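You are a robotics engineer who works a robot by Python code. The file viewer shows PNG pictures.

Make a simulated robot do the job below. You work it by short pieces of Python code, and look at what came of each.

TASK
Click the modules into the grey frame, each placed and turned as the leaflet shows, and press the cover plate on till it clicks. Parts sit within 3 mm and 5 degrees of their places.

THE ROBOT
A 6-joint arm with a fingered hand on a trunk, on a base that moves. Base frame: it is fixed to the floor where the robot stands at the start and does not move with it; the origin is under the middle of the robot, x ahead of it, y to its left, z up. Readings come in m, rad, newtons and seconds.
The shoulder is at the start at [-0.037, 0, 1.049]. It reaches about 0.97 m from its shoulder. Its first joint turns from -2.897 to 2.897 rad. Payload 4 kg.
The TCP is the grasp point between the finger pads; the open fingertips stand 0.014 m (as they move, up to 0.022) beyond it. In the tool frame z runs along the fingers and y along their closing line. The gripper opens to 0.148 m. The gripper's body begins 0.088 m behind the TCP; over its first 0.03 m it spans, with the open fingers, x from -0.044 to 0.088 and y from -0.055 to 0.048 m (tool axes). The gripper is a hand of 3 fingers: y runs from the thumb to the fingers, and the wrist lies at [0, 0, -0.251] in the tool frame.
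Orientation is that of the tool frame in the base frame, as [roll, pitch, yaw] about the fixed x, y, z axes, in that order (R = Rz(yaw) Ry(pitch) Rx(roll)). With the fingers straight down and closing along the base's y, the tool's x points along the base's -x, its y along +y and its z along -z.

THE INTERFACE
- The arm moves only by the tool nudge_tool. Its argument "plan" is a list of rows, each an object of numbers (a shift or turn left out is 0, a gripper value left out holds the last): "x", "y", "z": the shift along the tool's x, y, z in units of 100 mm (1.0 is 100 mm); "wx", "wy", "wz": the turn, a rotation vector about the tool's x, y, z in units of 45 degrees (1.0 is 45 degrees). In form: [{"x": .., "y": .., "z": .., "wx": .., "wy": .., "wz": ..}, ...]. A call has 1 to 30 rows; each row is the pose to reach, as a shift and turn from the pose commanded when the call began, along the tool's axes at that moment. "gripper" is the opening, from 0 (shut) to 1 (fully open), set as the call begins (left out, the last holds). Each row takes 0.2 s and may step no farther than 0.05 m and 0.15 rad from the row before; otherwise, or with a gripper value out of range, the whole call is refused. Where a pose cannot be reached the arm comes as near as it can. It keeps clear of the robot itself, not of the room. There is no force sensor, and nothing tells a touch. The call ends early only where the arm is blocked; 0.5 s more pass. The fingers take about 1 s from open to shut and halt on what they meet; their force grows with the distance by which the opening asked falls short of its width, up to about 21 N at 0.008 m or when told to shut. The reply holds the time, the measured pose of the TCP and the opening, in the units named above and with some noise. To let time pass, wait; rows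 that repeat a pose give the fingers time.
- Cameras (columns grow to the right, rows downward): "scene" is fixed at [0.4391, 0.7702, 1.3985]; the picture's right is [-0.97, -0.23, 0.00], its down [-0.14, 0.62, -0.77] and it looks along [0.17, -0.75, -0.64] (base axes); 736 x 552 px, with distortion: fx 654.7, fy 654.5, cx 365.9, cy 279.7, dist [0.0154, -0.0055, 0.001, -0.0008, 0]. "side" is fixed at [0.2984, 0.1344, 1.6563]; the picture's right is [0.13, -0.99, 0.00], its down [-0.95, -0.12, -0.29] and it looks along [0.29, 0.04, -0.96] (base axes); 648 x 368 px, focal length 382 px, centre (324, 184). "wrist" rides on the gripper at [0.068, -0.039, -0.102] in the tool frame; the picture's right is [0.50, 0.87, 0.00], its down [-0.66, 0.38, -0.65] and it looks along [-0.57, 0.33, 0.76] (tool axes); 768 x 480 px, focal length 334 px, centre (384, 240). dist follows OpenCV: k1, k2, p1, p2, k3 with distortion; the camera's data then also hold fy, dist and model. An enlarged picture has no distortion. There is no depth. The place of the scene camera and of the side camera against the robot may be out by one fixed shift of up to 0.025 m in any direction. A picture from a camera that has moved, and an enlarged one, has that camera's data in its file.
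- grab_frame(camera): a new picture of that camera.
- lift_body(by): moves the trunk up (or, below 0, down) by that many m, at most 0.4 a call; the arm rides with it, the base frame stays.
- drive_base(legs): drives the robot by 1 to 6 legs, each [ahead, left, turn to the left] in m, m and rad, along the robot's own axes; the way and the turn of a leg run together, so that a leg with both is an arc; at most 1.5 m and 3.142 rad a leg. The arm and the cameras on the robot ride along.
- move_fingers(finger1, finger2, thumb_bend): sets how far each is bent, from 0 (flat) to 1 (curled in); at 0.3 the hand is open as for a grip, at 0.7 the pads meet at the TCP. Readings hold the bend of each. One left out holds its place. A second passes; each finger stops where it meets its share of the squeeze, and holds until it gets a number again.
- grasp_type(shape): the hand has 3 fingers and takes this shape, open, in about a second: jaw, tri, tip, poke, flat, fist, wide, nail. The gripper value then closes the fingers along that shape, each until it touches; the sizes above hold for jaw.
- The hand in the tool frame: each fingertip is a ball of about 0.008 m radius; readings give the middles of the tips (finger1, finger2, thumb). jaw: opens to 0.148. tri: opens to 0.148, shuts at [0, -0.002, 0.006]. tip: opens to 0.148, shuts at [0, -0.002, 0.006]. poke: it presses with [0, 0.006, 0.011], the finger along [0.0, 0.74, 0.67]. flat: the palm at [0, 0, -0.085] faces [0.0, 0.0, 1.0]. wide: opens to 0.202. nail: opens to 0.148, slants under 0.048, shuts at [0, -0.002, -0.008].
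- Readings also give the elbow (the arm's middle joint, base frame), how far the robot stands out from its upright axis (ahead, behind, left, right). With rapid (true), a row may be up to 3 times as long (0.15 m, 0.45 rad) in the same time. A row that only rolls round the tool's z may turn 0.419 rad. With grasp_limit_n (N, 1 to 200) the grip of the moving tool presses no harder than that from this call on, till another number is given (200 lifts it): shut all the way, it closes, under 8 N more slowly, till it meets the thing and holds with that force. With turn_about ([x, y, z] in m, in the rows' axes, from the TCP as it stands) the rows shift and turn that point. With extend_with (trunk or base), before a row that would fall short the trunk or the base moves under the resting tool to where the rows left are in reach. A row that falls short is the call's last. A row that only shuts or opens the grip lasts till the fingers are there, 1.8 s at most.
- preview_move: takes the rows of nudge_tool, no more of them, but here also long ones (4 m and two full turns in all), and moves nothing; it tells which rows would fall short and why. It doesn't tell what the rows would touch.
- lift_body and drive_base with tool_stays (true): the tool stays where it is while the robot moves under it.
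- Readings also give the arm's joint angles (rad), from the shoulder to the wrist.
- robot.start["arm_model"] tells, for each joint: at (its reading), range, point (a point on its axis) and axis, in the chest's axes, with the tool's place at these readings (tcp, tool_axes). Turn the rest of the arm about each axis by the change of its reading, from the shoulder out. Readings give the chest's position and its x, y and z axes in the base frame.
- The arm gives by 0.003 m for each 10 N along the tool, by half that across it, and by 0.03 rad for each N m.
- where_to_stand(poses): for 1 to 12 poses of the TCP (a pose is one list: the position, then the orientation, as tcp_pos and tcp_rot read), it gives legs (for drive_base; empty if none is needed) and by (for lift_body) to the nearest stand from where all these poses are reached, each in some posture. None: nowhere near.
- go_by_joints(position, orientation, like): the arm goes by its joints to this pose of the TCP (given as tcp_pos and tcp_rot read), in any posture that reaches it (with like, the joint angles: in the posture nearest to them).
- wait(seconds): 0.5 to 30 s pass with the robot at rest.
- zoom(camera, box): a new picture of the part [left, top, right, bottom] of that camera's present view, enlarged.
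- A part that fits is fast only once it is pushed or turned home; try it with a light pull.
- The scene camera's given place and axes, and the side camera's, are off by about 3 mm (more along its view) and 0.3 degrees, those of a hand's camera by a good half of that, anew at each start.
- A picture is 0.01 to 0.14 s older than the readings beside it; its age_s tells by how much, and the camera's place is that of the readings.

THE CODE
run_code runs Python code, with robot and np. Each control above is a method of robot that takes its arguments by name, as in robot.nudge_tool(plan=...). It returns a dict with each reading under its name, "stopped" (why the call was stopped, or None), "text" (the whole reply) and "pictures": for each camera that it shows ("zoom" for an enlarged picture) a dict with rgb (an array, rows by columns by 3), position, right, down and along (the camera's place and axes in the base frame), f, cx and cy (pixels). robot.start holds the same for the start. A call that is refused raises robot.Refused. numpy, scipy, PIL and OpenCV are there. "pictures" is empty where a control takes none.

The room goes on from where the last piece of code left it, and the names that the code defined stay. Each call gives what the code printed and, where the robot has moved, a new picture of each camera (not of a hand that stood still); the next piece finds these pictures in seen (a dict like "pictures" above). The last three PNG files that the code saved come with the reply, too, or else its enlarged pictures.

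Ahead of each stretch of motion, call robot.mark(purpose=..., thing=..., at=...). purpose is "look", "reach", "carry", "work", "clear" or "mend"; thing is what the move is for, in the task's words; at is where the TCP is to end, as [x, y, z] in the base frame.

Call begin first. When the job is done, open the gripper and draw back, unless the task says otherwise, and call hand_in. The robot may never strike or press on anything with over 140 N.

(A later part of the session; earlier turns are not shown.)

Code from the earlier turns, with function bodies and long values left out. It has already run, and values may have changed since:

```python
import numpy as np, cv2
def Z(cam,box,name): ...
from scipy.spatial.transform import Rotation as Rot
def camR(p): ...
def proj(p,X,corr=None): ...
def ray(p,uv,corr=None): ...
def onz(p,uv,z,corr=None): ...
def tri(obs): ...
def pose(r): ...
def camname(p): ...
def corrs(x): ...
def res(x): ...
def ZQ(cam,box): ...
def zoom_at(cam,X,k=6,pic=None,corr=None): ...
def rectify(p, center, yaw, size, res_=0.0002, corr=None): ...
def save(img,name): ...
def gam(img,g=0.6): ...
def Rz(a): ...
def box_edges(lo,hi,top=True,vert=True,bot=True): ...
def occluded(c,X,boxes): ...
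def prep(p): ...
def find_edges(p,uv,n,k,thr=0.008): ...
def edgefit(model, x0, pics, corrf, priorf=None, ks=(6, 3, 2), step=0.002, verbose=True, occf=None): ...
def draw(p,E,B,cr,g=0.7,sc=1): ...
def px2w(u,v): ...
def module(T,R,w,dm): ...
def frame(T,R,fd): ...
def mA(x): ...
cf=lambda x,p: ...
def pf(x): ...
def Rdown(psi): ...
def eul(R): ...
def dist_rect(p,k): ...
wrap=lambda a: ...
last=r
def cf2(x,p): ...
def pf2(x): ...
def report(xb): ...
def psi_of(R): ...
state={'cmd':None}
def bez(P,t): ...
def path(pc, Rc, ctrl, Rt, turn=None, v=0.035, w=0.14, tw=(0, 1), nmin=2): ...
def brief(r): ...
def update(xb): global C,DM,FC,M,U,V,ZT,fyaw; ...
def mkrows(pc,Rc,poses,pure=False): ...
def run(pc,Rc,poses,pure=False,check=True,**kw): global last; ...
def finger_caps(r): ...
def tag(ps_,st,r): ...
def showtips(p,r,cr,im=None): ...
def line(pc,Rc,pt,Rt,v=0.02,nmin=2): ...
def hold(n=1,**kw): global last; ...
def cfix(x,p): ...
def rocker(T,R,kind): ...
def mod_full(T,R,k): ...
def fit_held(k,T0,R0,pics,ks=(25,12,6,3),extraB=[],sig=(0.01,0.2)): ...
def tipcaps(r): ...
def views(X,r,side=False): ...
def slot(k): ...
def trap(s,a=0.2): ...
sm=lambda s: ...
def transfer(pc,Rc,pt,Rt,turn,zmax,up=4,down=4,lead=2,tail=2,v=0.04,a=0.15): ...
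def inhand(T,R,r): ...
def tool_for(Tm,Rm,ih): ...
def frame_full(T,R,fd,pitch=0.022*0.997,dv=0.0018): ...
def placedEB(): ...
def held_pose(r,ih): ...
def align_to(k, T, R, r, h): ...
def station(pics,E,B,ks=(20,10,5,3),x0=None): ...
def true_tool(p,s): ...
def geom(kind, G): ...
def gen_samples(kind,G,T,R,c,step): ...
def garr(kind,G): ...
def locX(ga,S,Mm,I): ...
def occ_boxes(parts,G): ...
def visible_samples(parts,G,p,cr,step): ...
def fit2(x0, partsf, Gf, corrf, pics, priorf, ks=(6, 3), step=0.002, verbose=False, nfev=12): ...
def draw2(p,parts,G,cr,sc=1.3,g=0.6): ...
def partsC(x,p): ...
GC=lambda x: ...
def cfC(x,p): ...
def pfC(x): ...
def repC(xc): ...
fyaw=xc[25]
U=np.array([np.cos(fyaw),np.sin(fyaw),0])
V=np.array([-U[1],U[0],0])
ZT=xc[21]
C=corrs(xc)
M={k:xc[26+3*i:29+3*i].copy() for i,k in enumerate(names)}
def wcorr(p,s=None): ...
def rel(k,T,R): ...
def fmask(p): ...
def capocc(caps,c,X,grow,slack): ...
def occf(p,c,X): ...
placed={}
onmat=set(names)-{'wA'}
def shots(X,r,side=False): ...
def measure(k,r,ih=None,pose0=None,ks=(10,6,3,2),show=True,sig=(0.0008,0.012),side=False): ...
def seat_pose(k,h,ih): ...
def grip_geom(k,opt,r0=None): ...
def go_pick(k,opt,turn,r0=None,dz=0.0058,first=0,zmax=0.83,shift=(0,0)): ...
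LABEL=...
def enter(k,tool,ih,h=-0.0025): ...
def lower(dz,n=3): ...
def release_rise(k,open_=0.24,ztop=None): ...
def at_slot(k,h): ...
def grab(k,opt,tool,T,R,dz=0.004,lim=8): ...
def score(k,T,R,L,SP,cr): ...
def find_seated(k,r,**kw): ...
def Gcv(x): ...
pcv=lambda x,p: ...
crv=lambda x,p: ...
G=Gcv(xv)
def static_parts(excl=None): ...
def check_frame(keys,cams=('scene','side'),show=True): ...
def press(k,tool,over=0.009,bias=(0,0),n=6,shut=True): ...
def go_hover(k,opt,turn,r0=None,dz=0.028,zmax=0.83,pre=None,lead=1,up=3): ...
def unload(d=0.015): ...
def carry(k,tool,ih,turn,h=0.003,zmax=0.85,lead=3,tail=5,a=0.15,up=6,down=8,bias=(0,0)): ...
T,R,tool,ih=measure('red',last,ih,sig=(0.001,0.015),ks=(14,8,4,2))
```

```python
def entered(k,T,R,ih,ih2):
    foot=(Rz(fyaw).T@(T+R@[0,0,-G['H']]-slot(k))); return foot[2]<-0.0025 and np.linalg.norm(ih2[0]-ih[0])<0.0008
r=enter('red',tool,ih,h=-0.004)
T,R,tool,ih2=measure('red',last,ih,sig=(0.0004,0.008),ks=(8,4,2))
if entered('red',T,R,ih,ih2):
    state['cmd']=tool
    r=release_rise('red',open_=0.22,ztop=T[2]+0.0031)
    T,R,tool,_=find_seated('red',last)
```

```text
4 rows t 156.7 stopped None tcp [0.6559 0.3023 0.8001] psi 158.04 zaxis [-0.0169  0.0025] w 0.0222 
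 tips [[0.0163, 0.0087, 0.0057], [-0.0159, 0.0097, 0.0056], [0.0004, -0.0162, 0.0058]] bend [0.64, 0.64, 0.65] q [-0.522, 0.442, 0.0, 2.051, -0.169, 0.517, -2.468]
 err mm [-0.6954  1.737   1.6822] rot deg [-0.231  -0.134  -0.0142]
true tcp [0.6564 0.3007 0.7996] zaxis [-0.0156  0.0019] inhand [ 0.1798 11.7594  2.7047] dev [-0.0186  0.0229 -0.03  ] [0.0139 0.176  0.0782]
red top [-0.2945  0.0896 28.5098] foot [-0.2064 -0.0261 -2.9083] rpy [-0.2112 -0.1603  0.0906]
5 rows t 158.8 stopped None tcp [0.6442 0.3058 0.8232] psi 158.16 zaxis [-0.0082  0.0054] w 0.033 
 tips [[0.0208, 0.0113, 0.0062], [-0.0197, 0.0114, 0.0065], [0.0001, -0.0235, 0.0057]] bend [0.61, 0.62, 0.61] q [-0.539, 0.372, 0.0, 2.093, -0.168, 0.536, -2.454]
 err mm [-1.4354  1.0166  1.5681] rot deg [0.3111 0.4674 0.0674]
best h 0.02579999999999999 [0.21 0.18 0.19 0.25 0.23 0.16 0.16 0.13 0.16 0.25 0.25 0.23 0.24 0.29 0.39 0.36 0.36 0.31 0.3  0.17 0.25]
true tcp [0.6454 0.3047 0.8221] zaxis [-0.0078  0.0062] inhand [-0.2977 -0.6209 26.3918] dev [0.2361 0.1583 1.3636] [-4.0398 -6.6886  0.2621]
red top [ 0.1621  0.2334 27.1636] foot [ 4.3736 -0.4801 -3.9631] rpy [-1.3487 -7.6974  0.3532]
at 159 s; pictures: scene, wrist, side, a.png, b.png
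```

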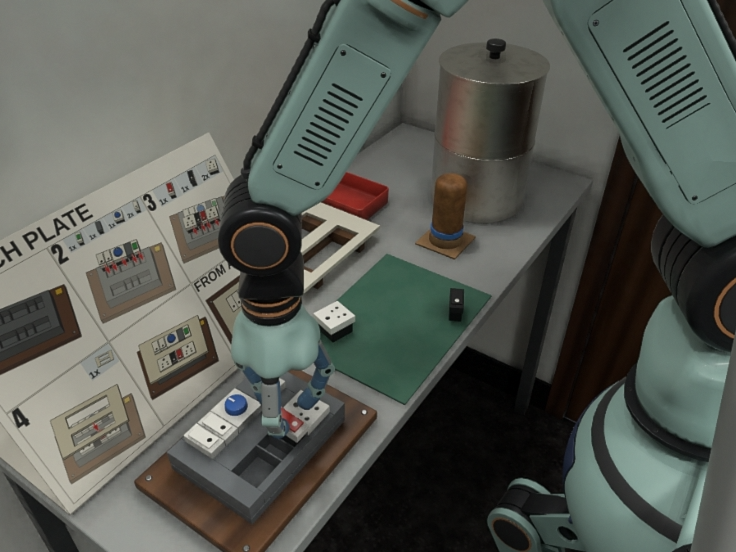

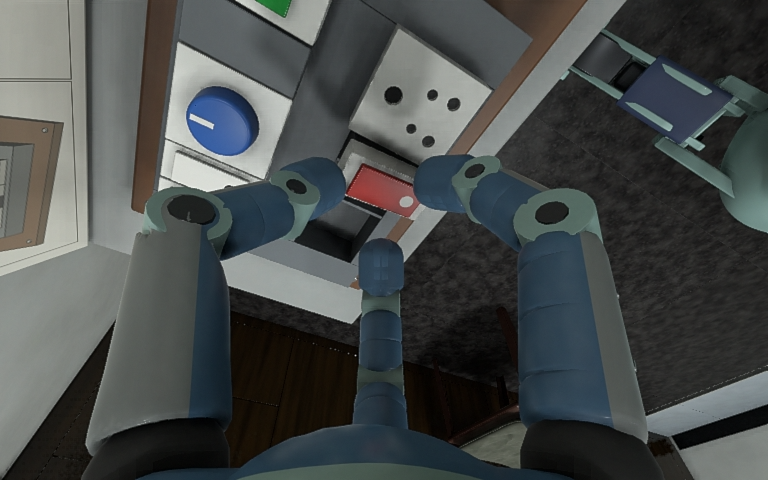

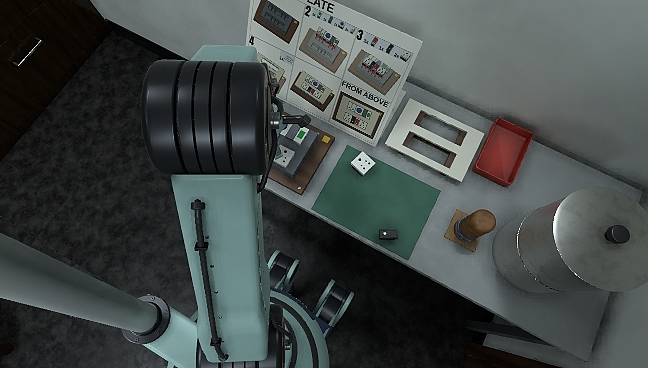

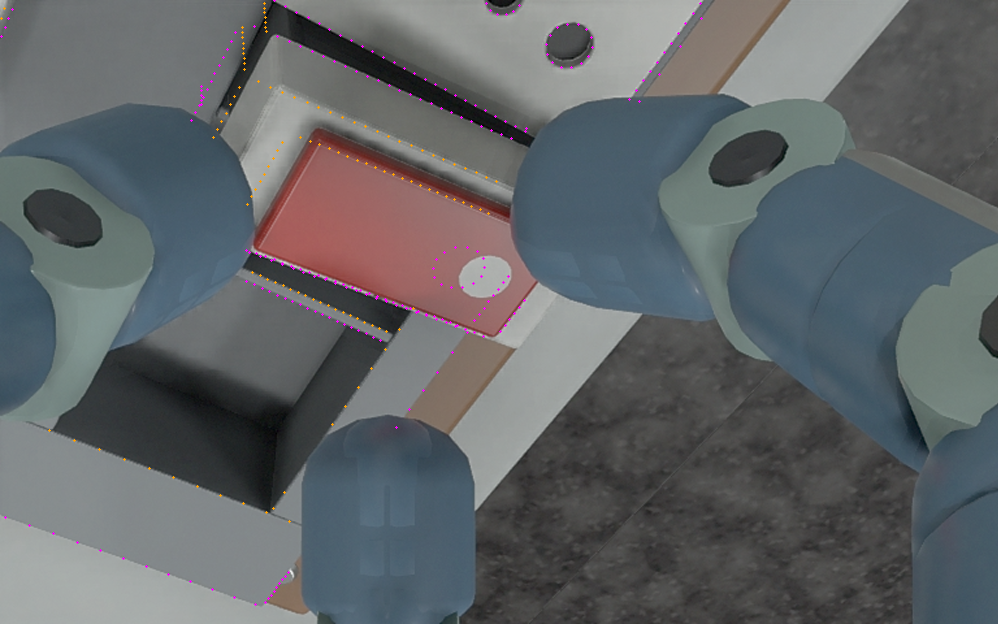

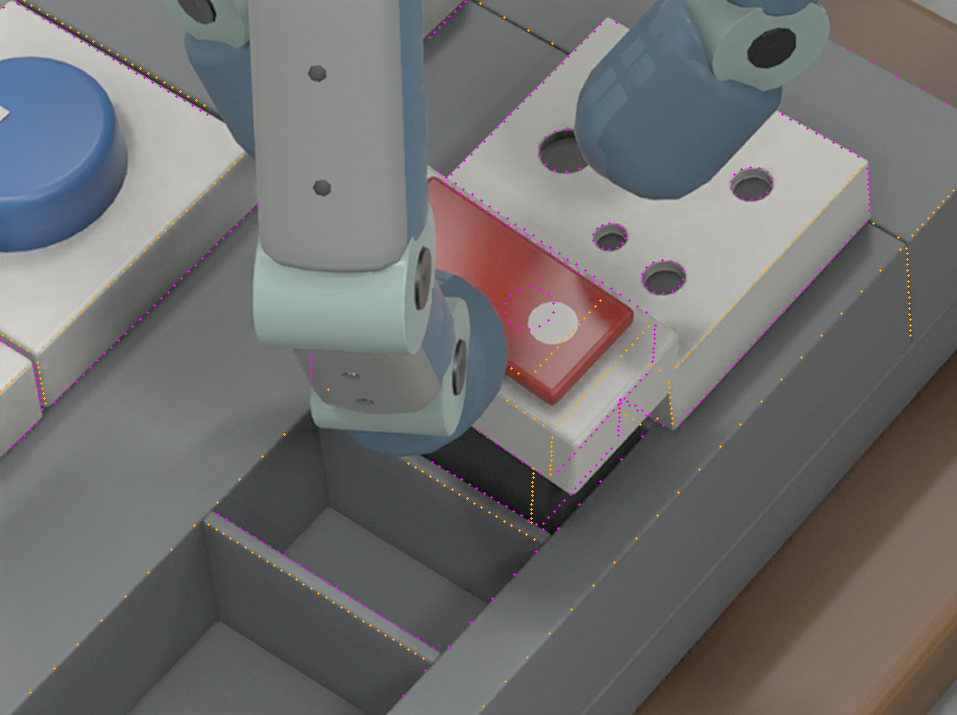

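```python
T0=slot('red')-0.004*U+[0,0,0.027]; R0_=Rz(fyaw)@Rot.from_euler('y',-8,degrees=True).as_matrix()
T,R,tool,_=measure('red',last,pose0=(T0,R0_),sig=(0.002,0.03),ks=(12,8,4,2))
```

```text
true tcp [0.6453 0.3047 0.822 ] zaxis [-0.007   0.0063] inhand [-0.2237  3.12   26.8954] dev [ 0.4175  0.0428 -0.3573] [-1.272   0.2569  0.2538]
red top [-3.6268  0.1921 26.6427] foot [ 0.8692 -0.4821 -4.4451] rpy [-1.2919 -8.2197  0.4361]
at 159 s; pictures: a.png, b.png
```

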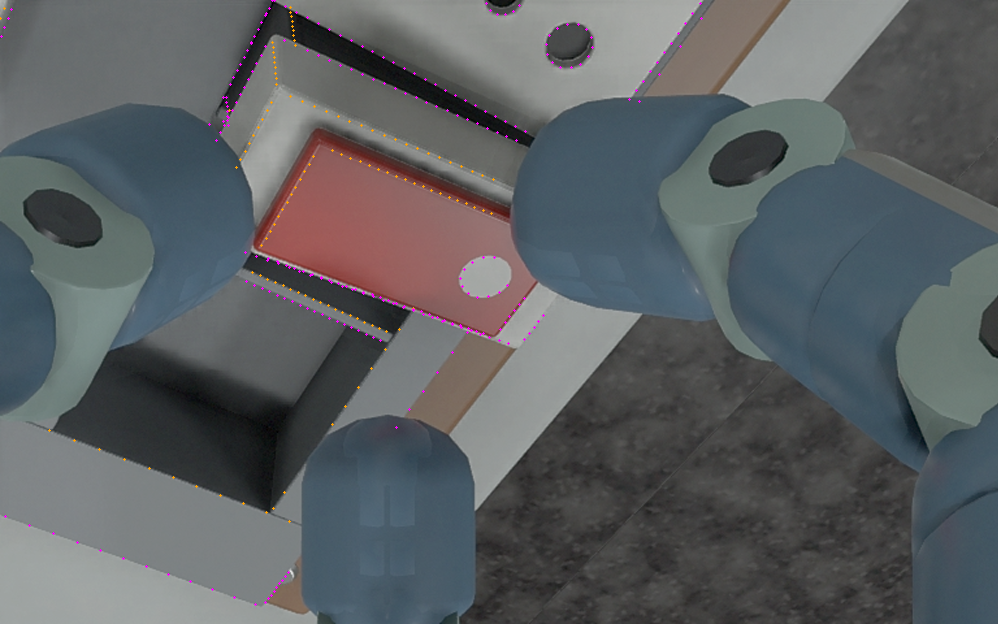

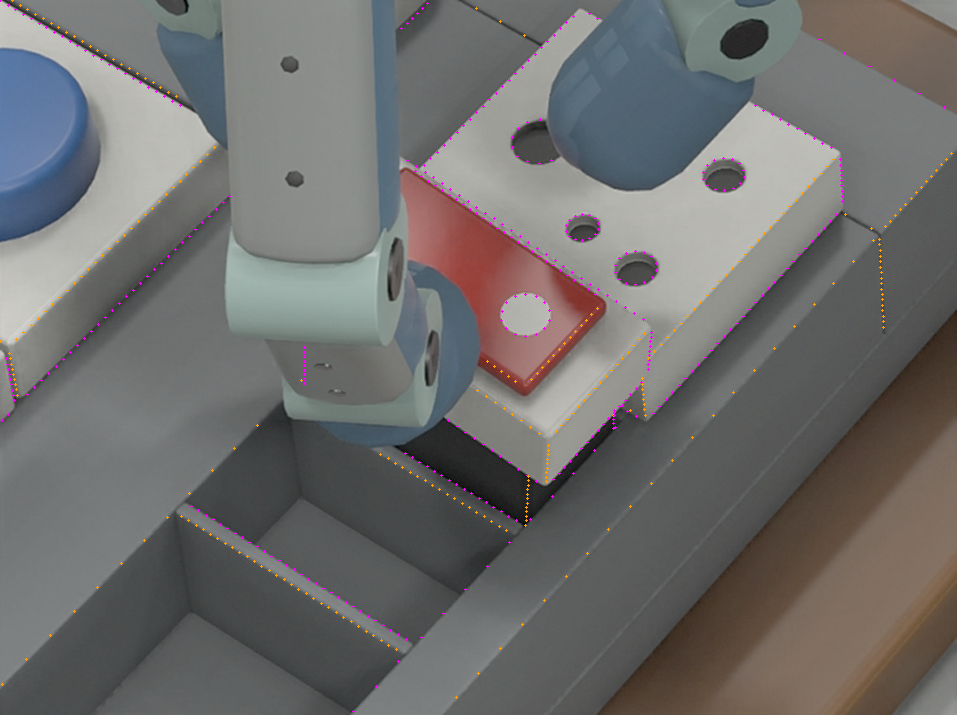

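```python
robot.mark(purpose='mend',thing='red switch module',at=[float(v) for v in np.r_[slot('red')[:2],0.809]])
hold(gripper=0.0,grasp_limit_n=200)
pc,Rc=tool; Rt=Rdown(psi_of(Rc)); s0_=slot('red')+0.0005*V
ps=[(np.r_[(s0_+u*U)[:2],z],Rt) for u,z in ((-0.0025,0.8190),(-0.003,0.8164),(-0.0012,0.8144),(0.0008,0.8122),(0.0006,0.809))]
r=run(pc,Rc,ps)
T,R,tool,_=find_seated('red',last)
```

```text
t 160.7 stopped None tcp [0.6445 0.3055 0.8231] psi 158.16 zaxis [-0.0095  0.0049] w 0.0 
 tips [[0.0053, 0.0029, 0.0066], [-0.0043, 0.0027, 0.0062], [-0.0003, -0.0062, 0.0058]] bend [0.7, 0.7, 0.7] q [-0.539, 0.372, 0.0, 2.091, -0.166, 0.538, -2.454]
5 rows t 162.1 stopped None tcp [0.6467 0.3031 0.8089] psi 157.99 zaxis [ 0.0015 -0.0006] w 0.0 
 tips [[0.0045, 0.0035, 0.0061], [-0.0043, 0.0027, 0.0062], [-0.0003, -0.0062, 0.0058]] bend [0.71, 0.7, 0.7] q [-0.539, 0.4, 0.0, 2.098, -0.197, 0.496, -2.424]
 err mm [ 0.3236 -1.9303 -0.1   ] rot deg [-0.0342 -0.0846 -0.066 ]
best h 0.01979999999999999 [0.36 0.41 0.24 0.31 0.19 0.21 0.28 0.48 0.66 0.56 0.53 0.39 0.26 0.4  0.18 0.21 0.15 0.27 0.44 0.38 0.41]
true tcp [0.6465 0.3041 0.8088] zaxis [ 0.0028 -0.0013] inhand [ 0.0371  1.5092 20.0762] dev [-0.5396 -0.1922  0.4113] [-0.0694 -0.9703  0.0471]
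red top [-0.4324 -0.3757 20.2113] foot [  0.0768  -0.2169 -11.2026] rpy [ 0.2888 -0.9289  0.0448]
at 162 s; pictures: scene, wrist, side, a.png, b.png
```

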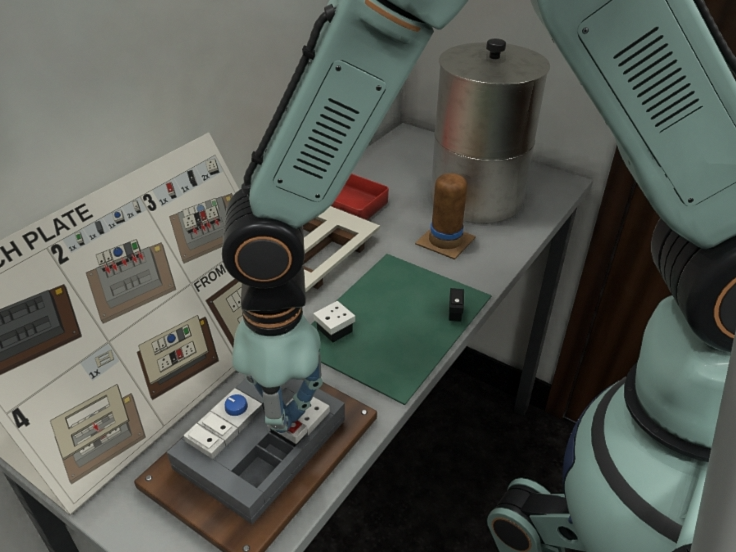

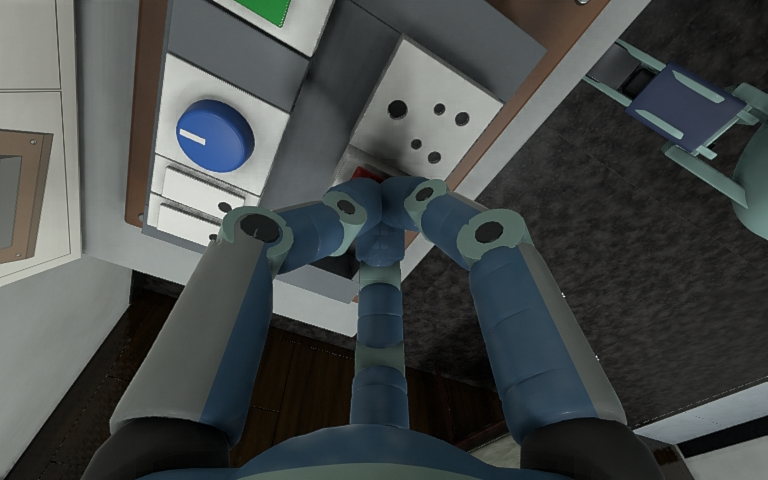

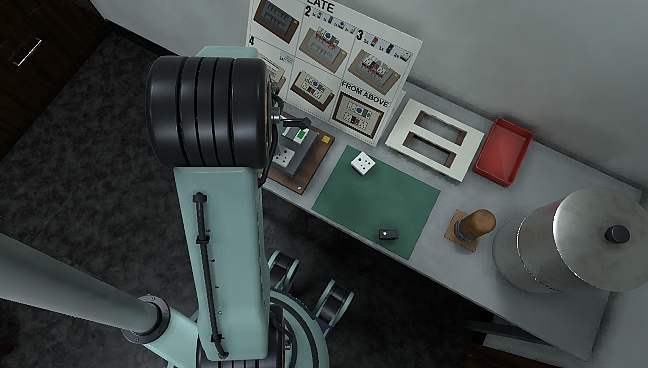

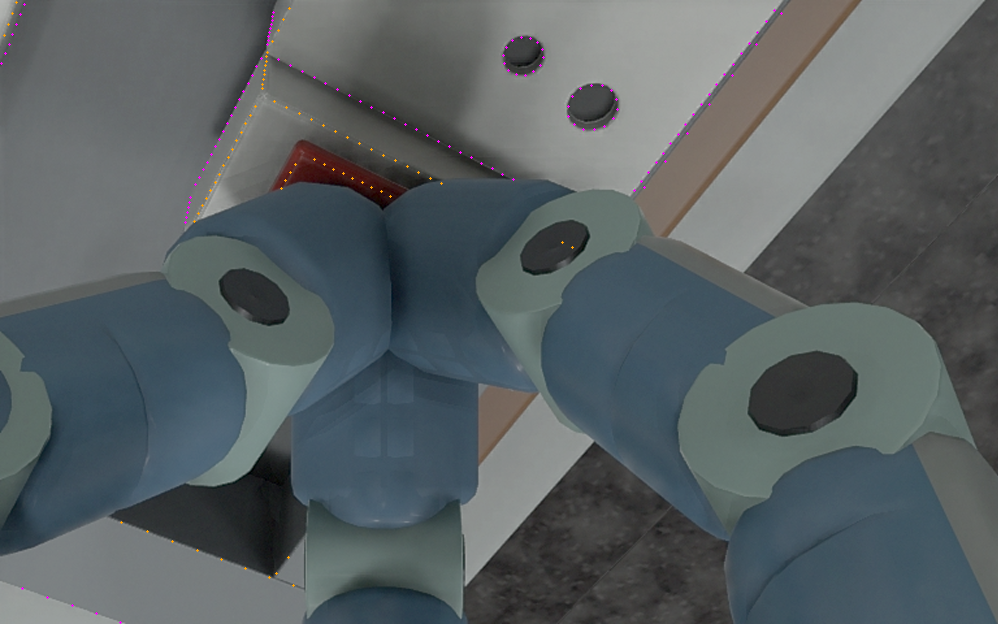

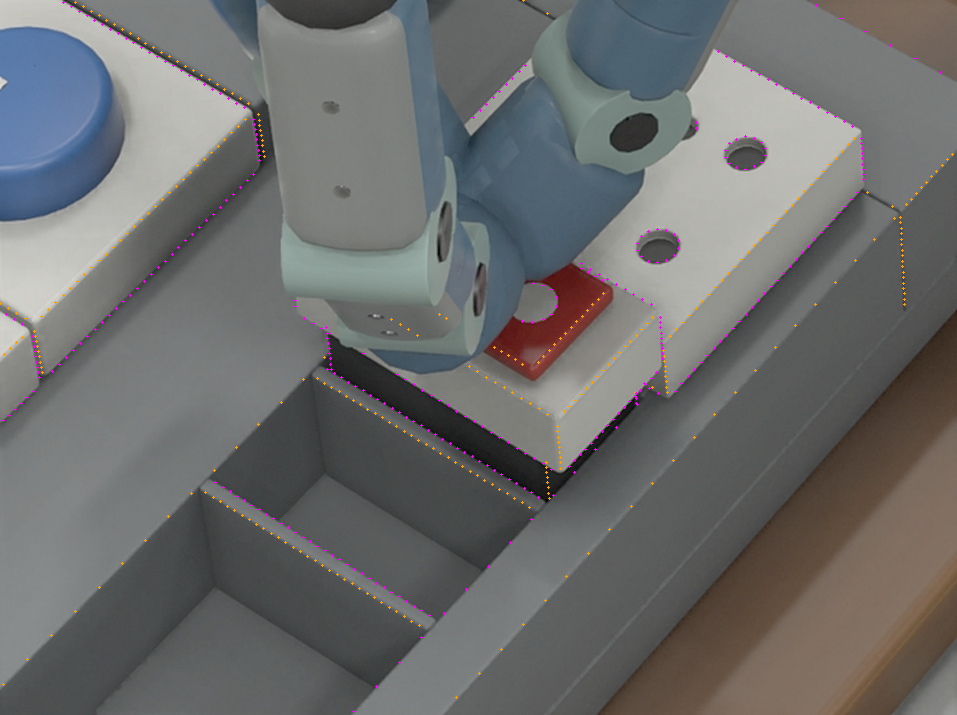

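```python
robot.mark(purpose='work',thing='red switch module',at=[float(v) for v in np.r_[slot('red')[:2],0.800]])
d=Rz(fyaw).T@(tool[0]-slot('red'))
T,R,tool,_=press('red',tool,bias=(d[0]+0.0003,d[1]+0.0004),n=4,shut=False,over=0.0095)
```

```text
5 rows t 163.4 stopped None tcp [0.645  0.3048 0.8004] psi 157.99 zaxis [ 0.0048 -0.003 ] w 0.0 
 tips [[0.0045, 0.0035, 0.0061], [-0.0043, 0.0027, 0.0062], [-0.0003, -0.0062, 0.0058]] bend [0.71, 0.71, 0.7] q [-0.541, 0.424, 0.0, 2.094, -0.208, 0.473, -2.41]
 err mm [-1.8775  0.45   10.0144] rot deg [-0.1731 -0.2757 -0.0407]
true tcp [0.6464 0.3047 0.7999] zaxis [ 0.0056 -0.0013] inhand [-0.1235  1.3333 19.0057] dev [-0.3671  0.4577  0.6395] [-0.3983 -0.9962  0.3761]
red top [-0.5087  0.2924 12.403 ] foot [  0.0796   0.2901 -19.0099] rpy [-0.0112 -1.0728  0.3762]
at 163 s; pictures: scene, wrist, side, a.png, b.png
```

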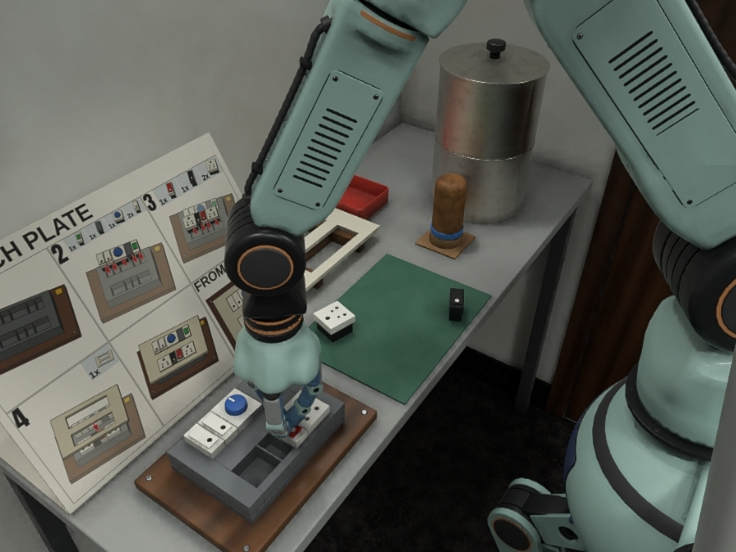

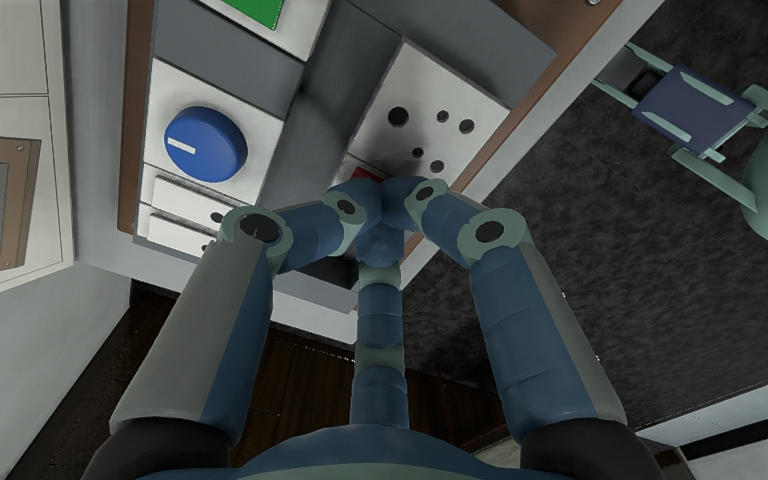

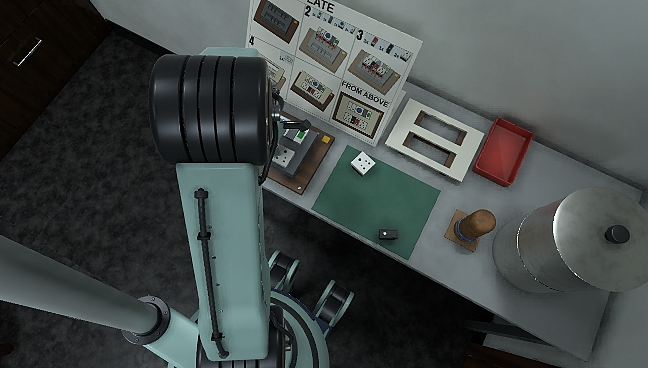

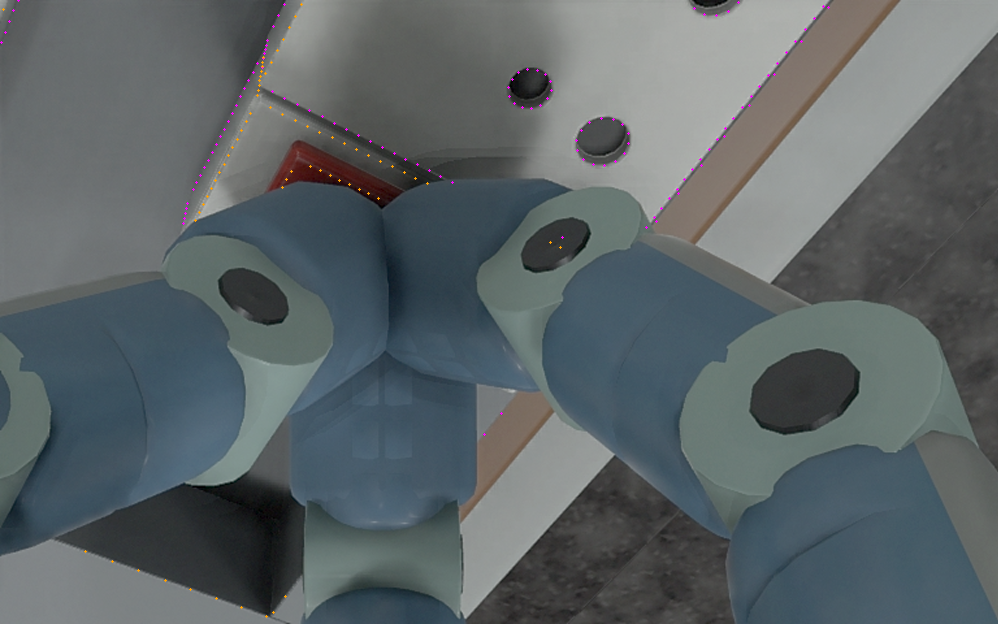

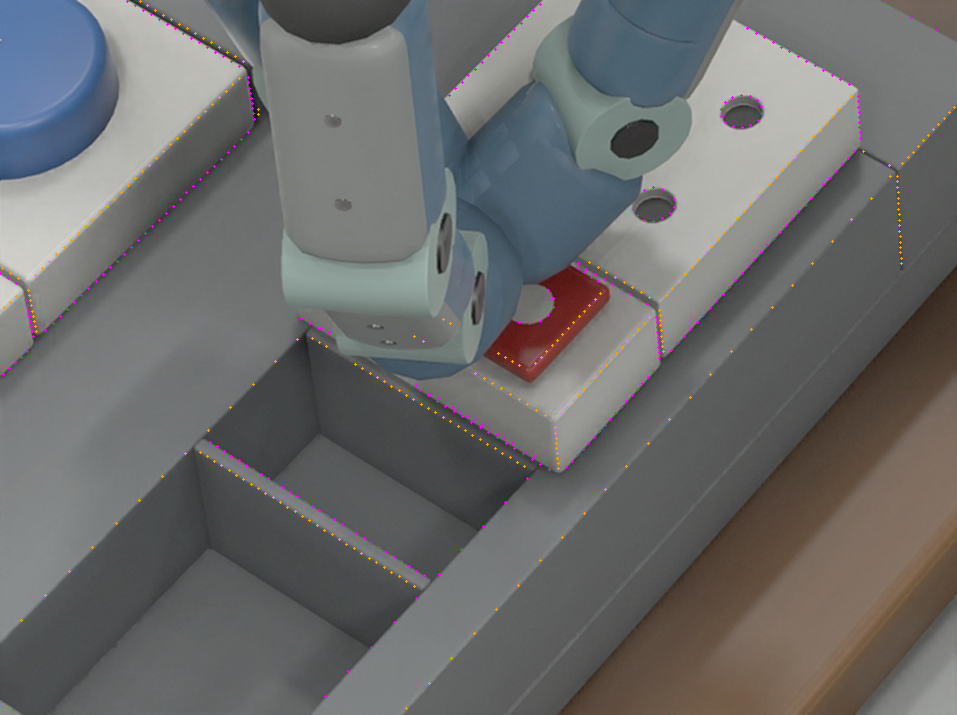

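```python
placed['red']=at_slot('red',G['hh']+0.0002)
r=unload()
r=go_hover('sB',0,-1.85,r0=0.0375)
T,R,tool,ih=measure('sB',last,pose0=(np.r_[M['sB'][:2],ZT],Rz(M['sB'][2])))
a=zoom_at('scene',slot('red')-0.01*V+[0,0,0.008],8)
save(draw2(a,static_parts(),G,C['scene'],sc=1.4),'c')
```

```text
1 rows t 164.1 stopped None tcp [0.6442 0.3033 0.8038] psi 158.16 zaxis [ 0.0011 -0.0015] w 0.0 
 tips [[0.0045, 0.0035, 0.0061], [-0.0043, 0.0027, 0.0062], [-0.0003, -0.0062, 0.0058]] bend [0.71, 0.71, 0.7] q [-0.541, 0.412, 0.0, 2.098, -0.201, 0.485, -2.419]
 err mm [-2.6775 -1.05   -1.5856] rot deg [-0.0872 -0.0633  0.1311]
{} 0.39864864864864863
17 rows t 168.0 stopped None tcp [0.648  0.0708 0.7824] psi 52.38 zaxis [-0.0041  0.0012] w 0.0585 
 tips [[0.033, 0.0194, 0.0064], [-0.0319, 0.0189, 0.0062], [-0.0005, -0.0383, 0.0062]] bend [0.54, 0.54, 0.54] q [0.003, 0.482, 0.0, 1.993, 0.0, 0.492, -1.292]
 err mm [ 0.881   1.3504 -0.0653] rot deg [0.0679 0.2372 0.1352]
true tcp [0.6489 0.0708 0.7822] zaxis [-0.0043  0.0008] inhand [ 0.623   3.8398 27.9692] dev [-0.1263  0.0066 -0.1903] [-0.2197 -0.2497  0.0025]
sB top [  88.7582 -267.8757  -14.247 ] foot [  88.9296 -267.9379  -45.6649] rpy [-0.332   0.0208 73.6311]
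at 168 s; pictures: scene, wrist, side, a.png, b.png, c.png
```

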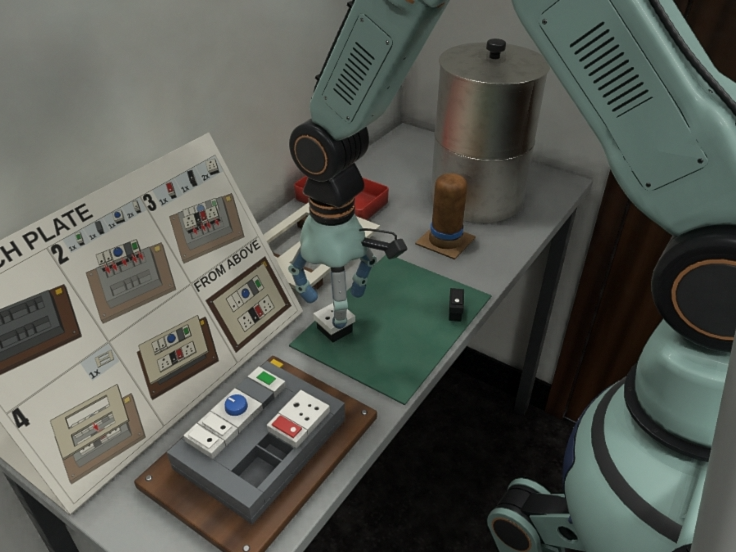

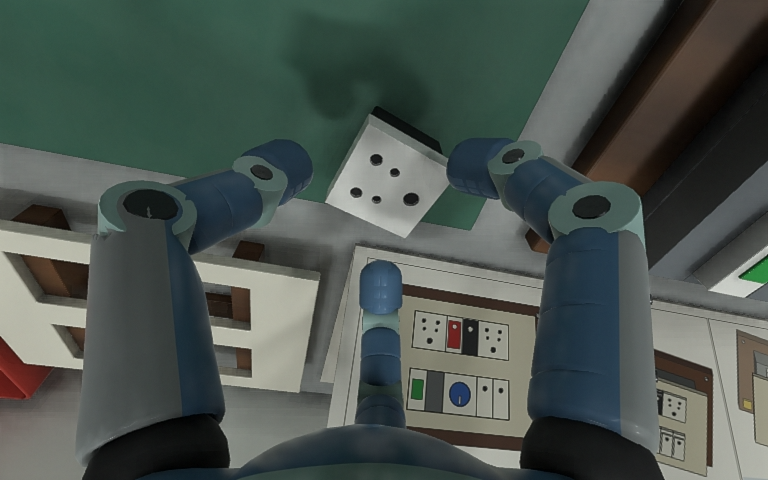

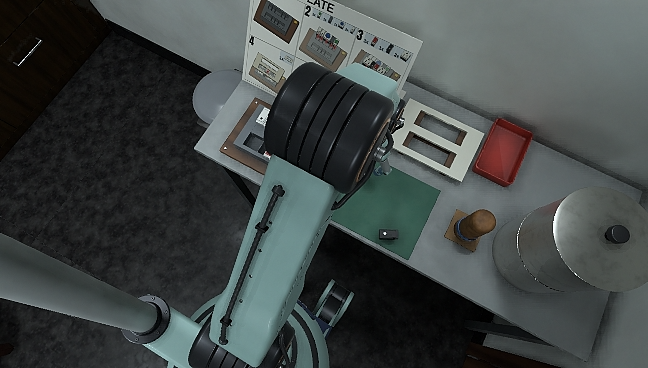

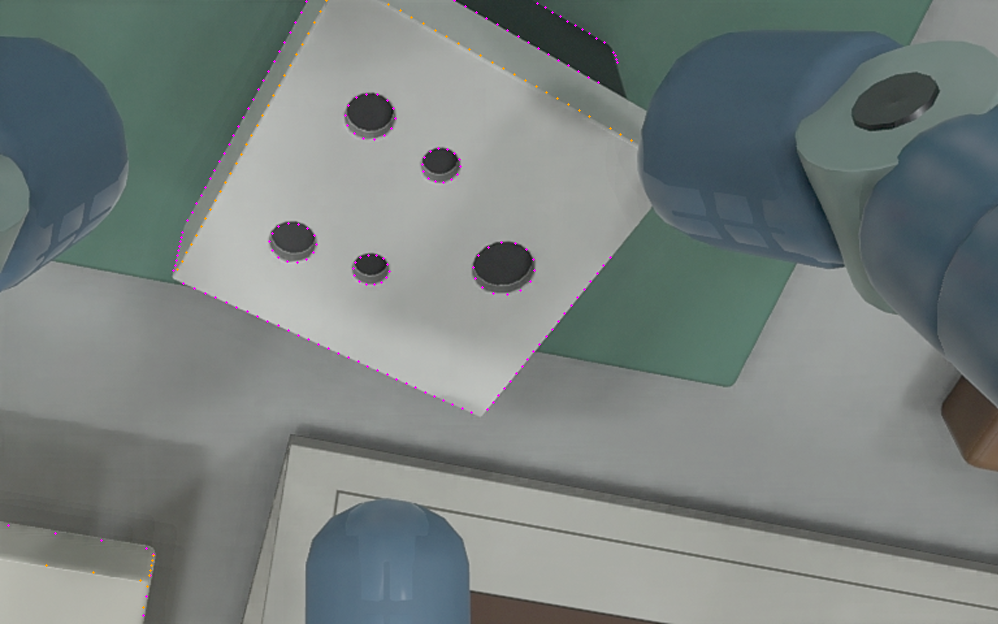

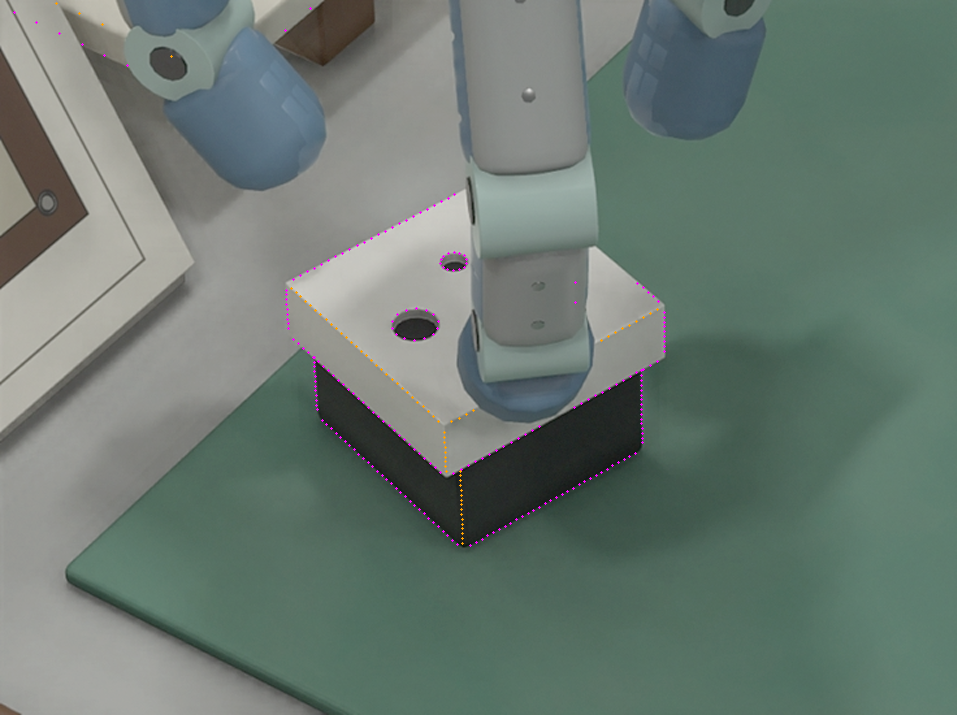

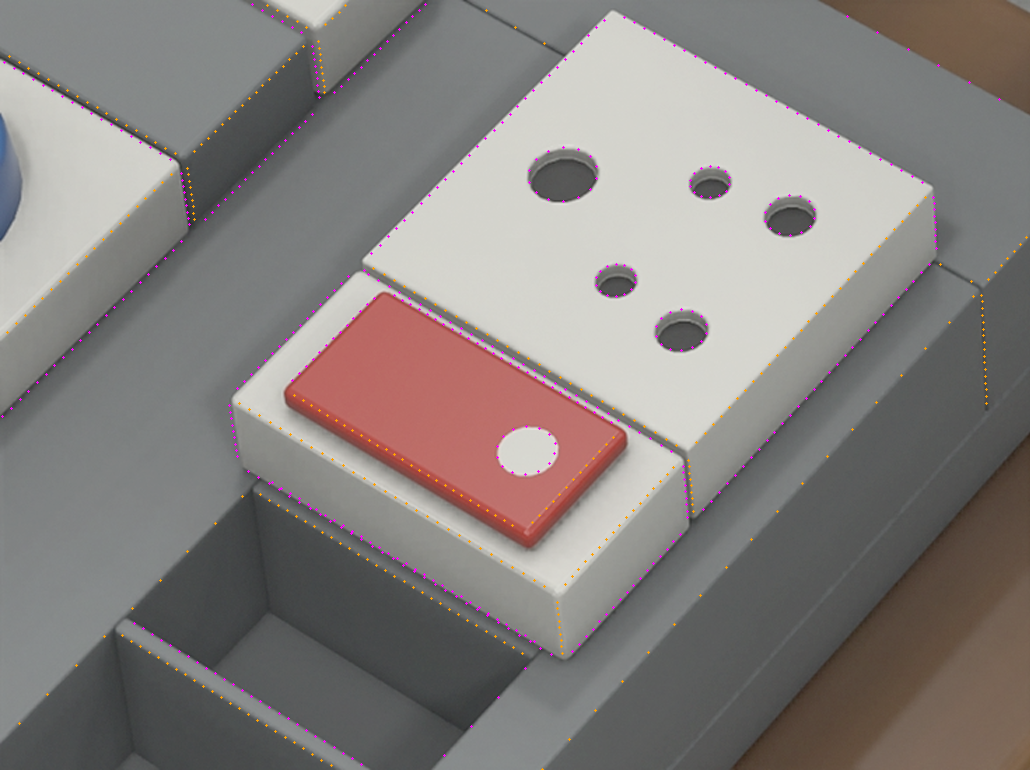

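```python
import inspect
T,R,tool,ih=grab('sB',0,tool,T,R,dz=0.0035)
```

```text
4 rows t 169.3 stopped None tcp [0.6461 0.0683 0.7565] psi 52.38 zaxis [-0.0041  0.0012] w 0.0585 
 tips [[0.033, 0.0194, 0.0064], [-0.0319, 0.0189, 0.0062], [-0.0005, -0.0383, 0.0062]] bend [0.54, 0.54, 0.54] q [0.01, 0.538, 0.0, 1.99, 0.003, 0.44, -1.3]
 err mm [-0.8929 -1.156  -1.4653] rot deg [0.0679 0.2372 0.1328]
t 170.8 stopped None tcp [0.646  0.0687 0.7564] psi 52.38 zaxis [-0.0041  0.0012] w 0.0387 
 tips [[0.0264, 0.0153, 0.0054], [-0.0277, 0.0154, 0.0065], [-0.0007, -0.0207, 0.0052]] bend [0.58, 0.57, 0.62] q [0.009, 0.538, 0.0, 1.99, 0.003, 0.44, -1.299]
true tcp [0.6478 0.0688 0.7575] zaxis [-0.0067  0.0003] inhand [-0.5817  7.474   2.3286] dev [ 1.527  -0.673  -0.1557] [-1.1134  0.8233  0.9352]
sB top [  90.7072 -266.9861  -13.4027] foot [  90.6879 -267.7801  -44.8111] rpy [-0.3514  1.4054 74.5661]
at 171 s; pictures: scene, wrist, side, a.png, b.png
```

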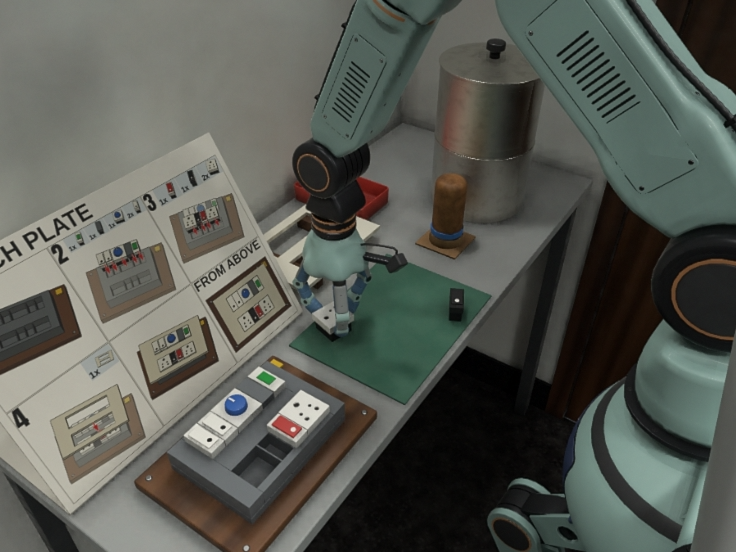

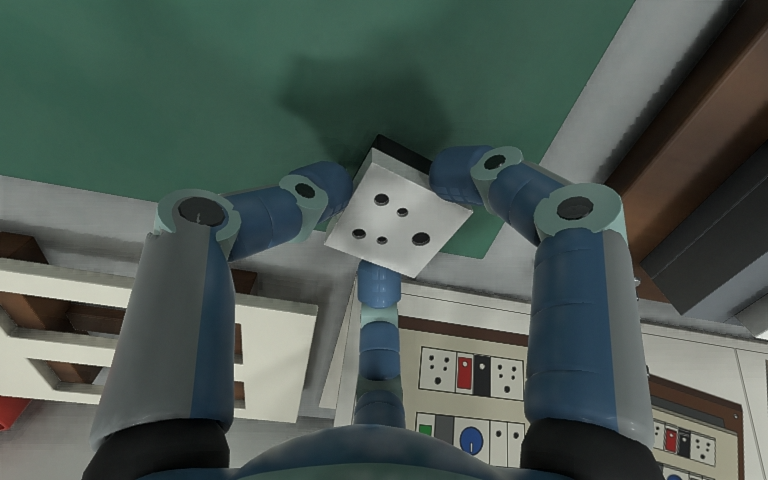

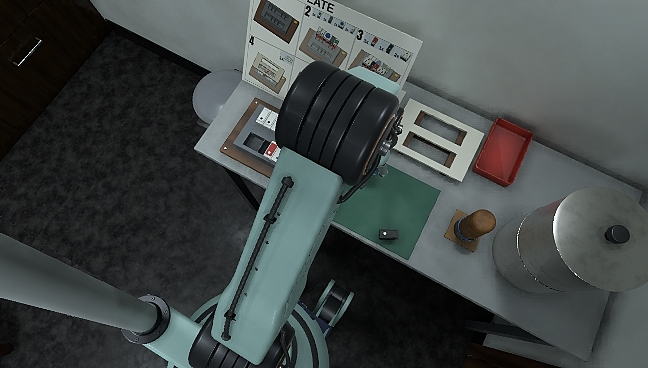

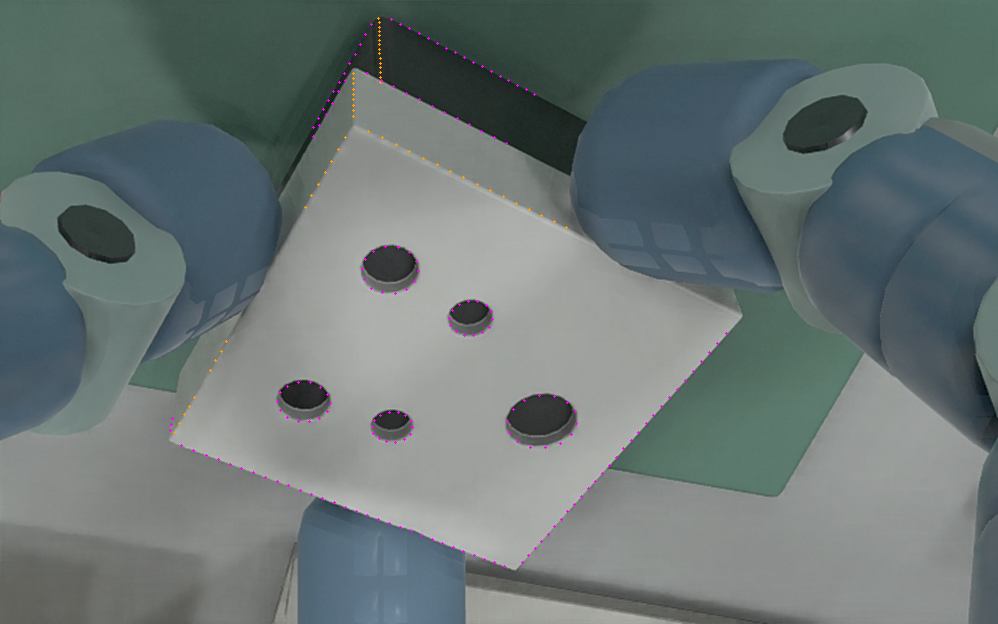

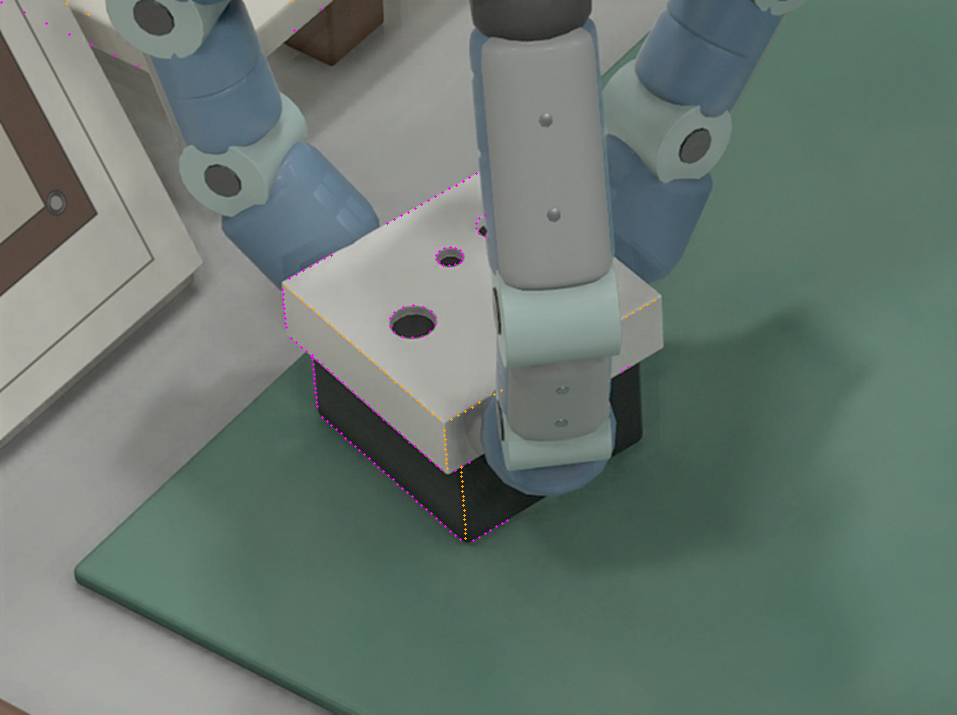

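```python
pt,Rt=seat_pose('sB',0.003,ih); print(pt,np.degrees(psi_of(Rt)),np.degrees(psi_of(tool[1])))
carry('sB',tool,ih,-1.28)
T,R,tool,ih=measure('sB',last,ih,sig=(0.001,0.015),ks=(14,8,4,2))
```

```text
[0.6589 0.3594 0.8051] -22.236720959195136 52.3368267553002
19 rows t 175.0 stopped None tcp [0.6561 0.3598 0.8064] psi -22.07 zaxis [0.028  0.0037] w 0.0389 
 tips [[0.0252, 0.0153, 0.0057], [-0.0284, 0.0147, 0.0064], [-0.0007, -0.0207, 0.0052]] bend [0.58, 0.57, 0.62] q [-0.661, 0.445, 0.0, 2.046, -0.243, 0.494, 0.878]
 err mm [-2.8373  0.4443  1.2785] rot deg [ 0.0198 -0.255   0.1724]
true tcp [0.6574 0.3591 0.8055] zaxis [0.028  0.0078] inhand [-0.9781  7.2626  2.1882] dev [-0.3009 -0.1329  0.1084] [ 0.1773 -0.3476 -0.7965]
sB top [-1.563  -1.1432 34.98  ] foot [-1.3226 -0.7734  3.5647] rpy [ 0.679  -0.431  -0.6293]
at 175 s; pictures: scene, wrist, side, a.png, b.png
```

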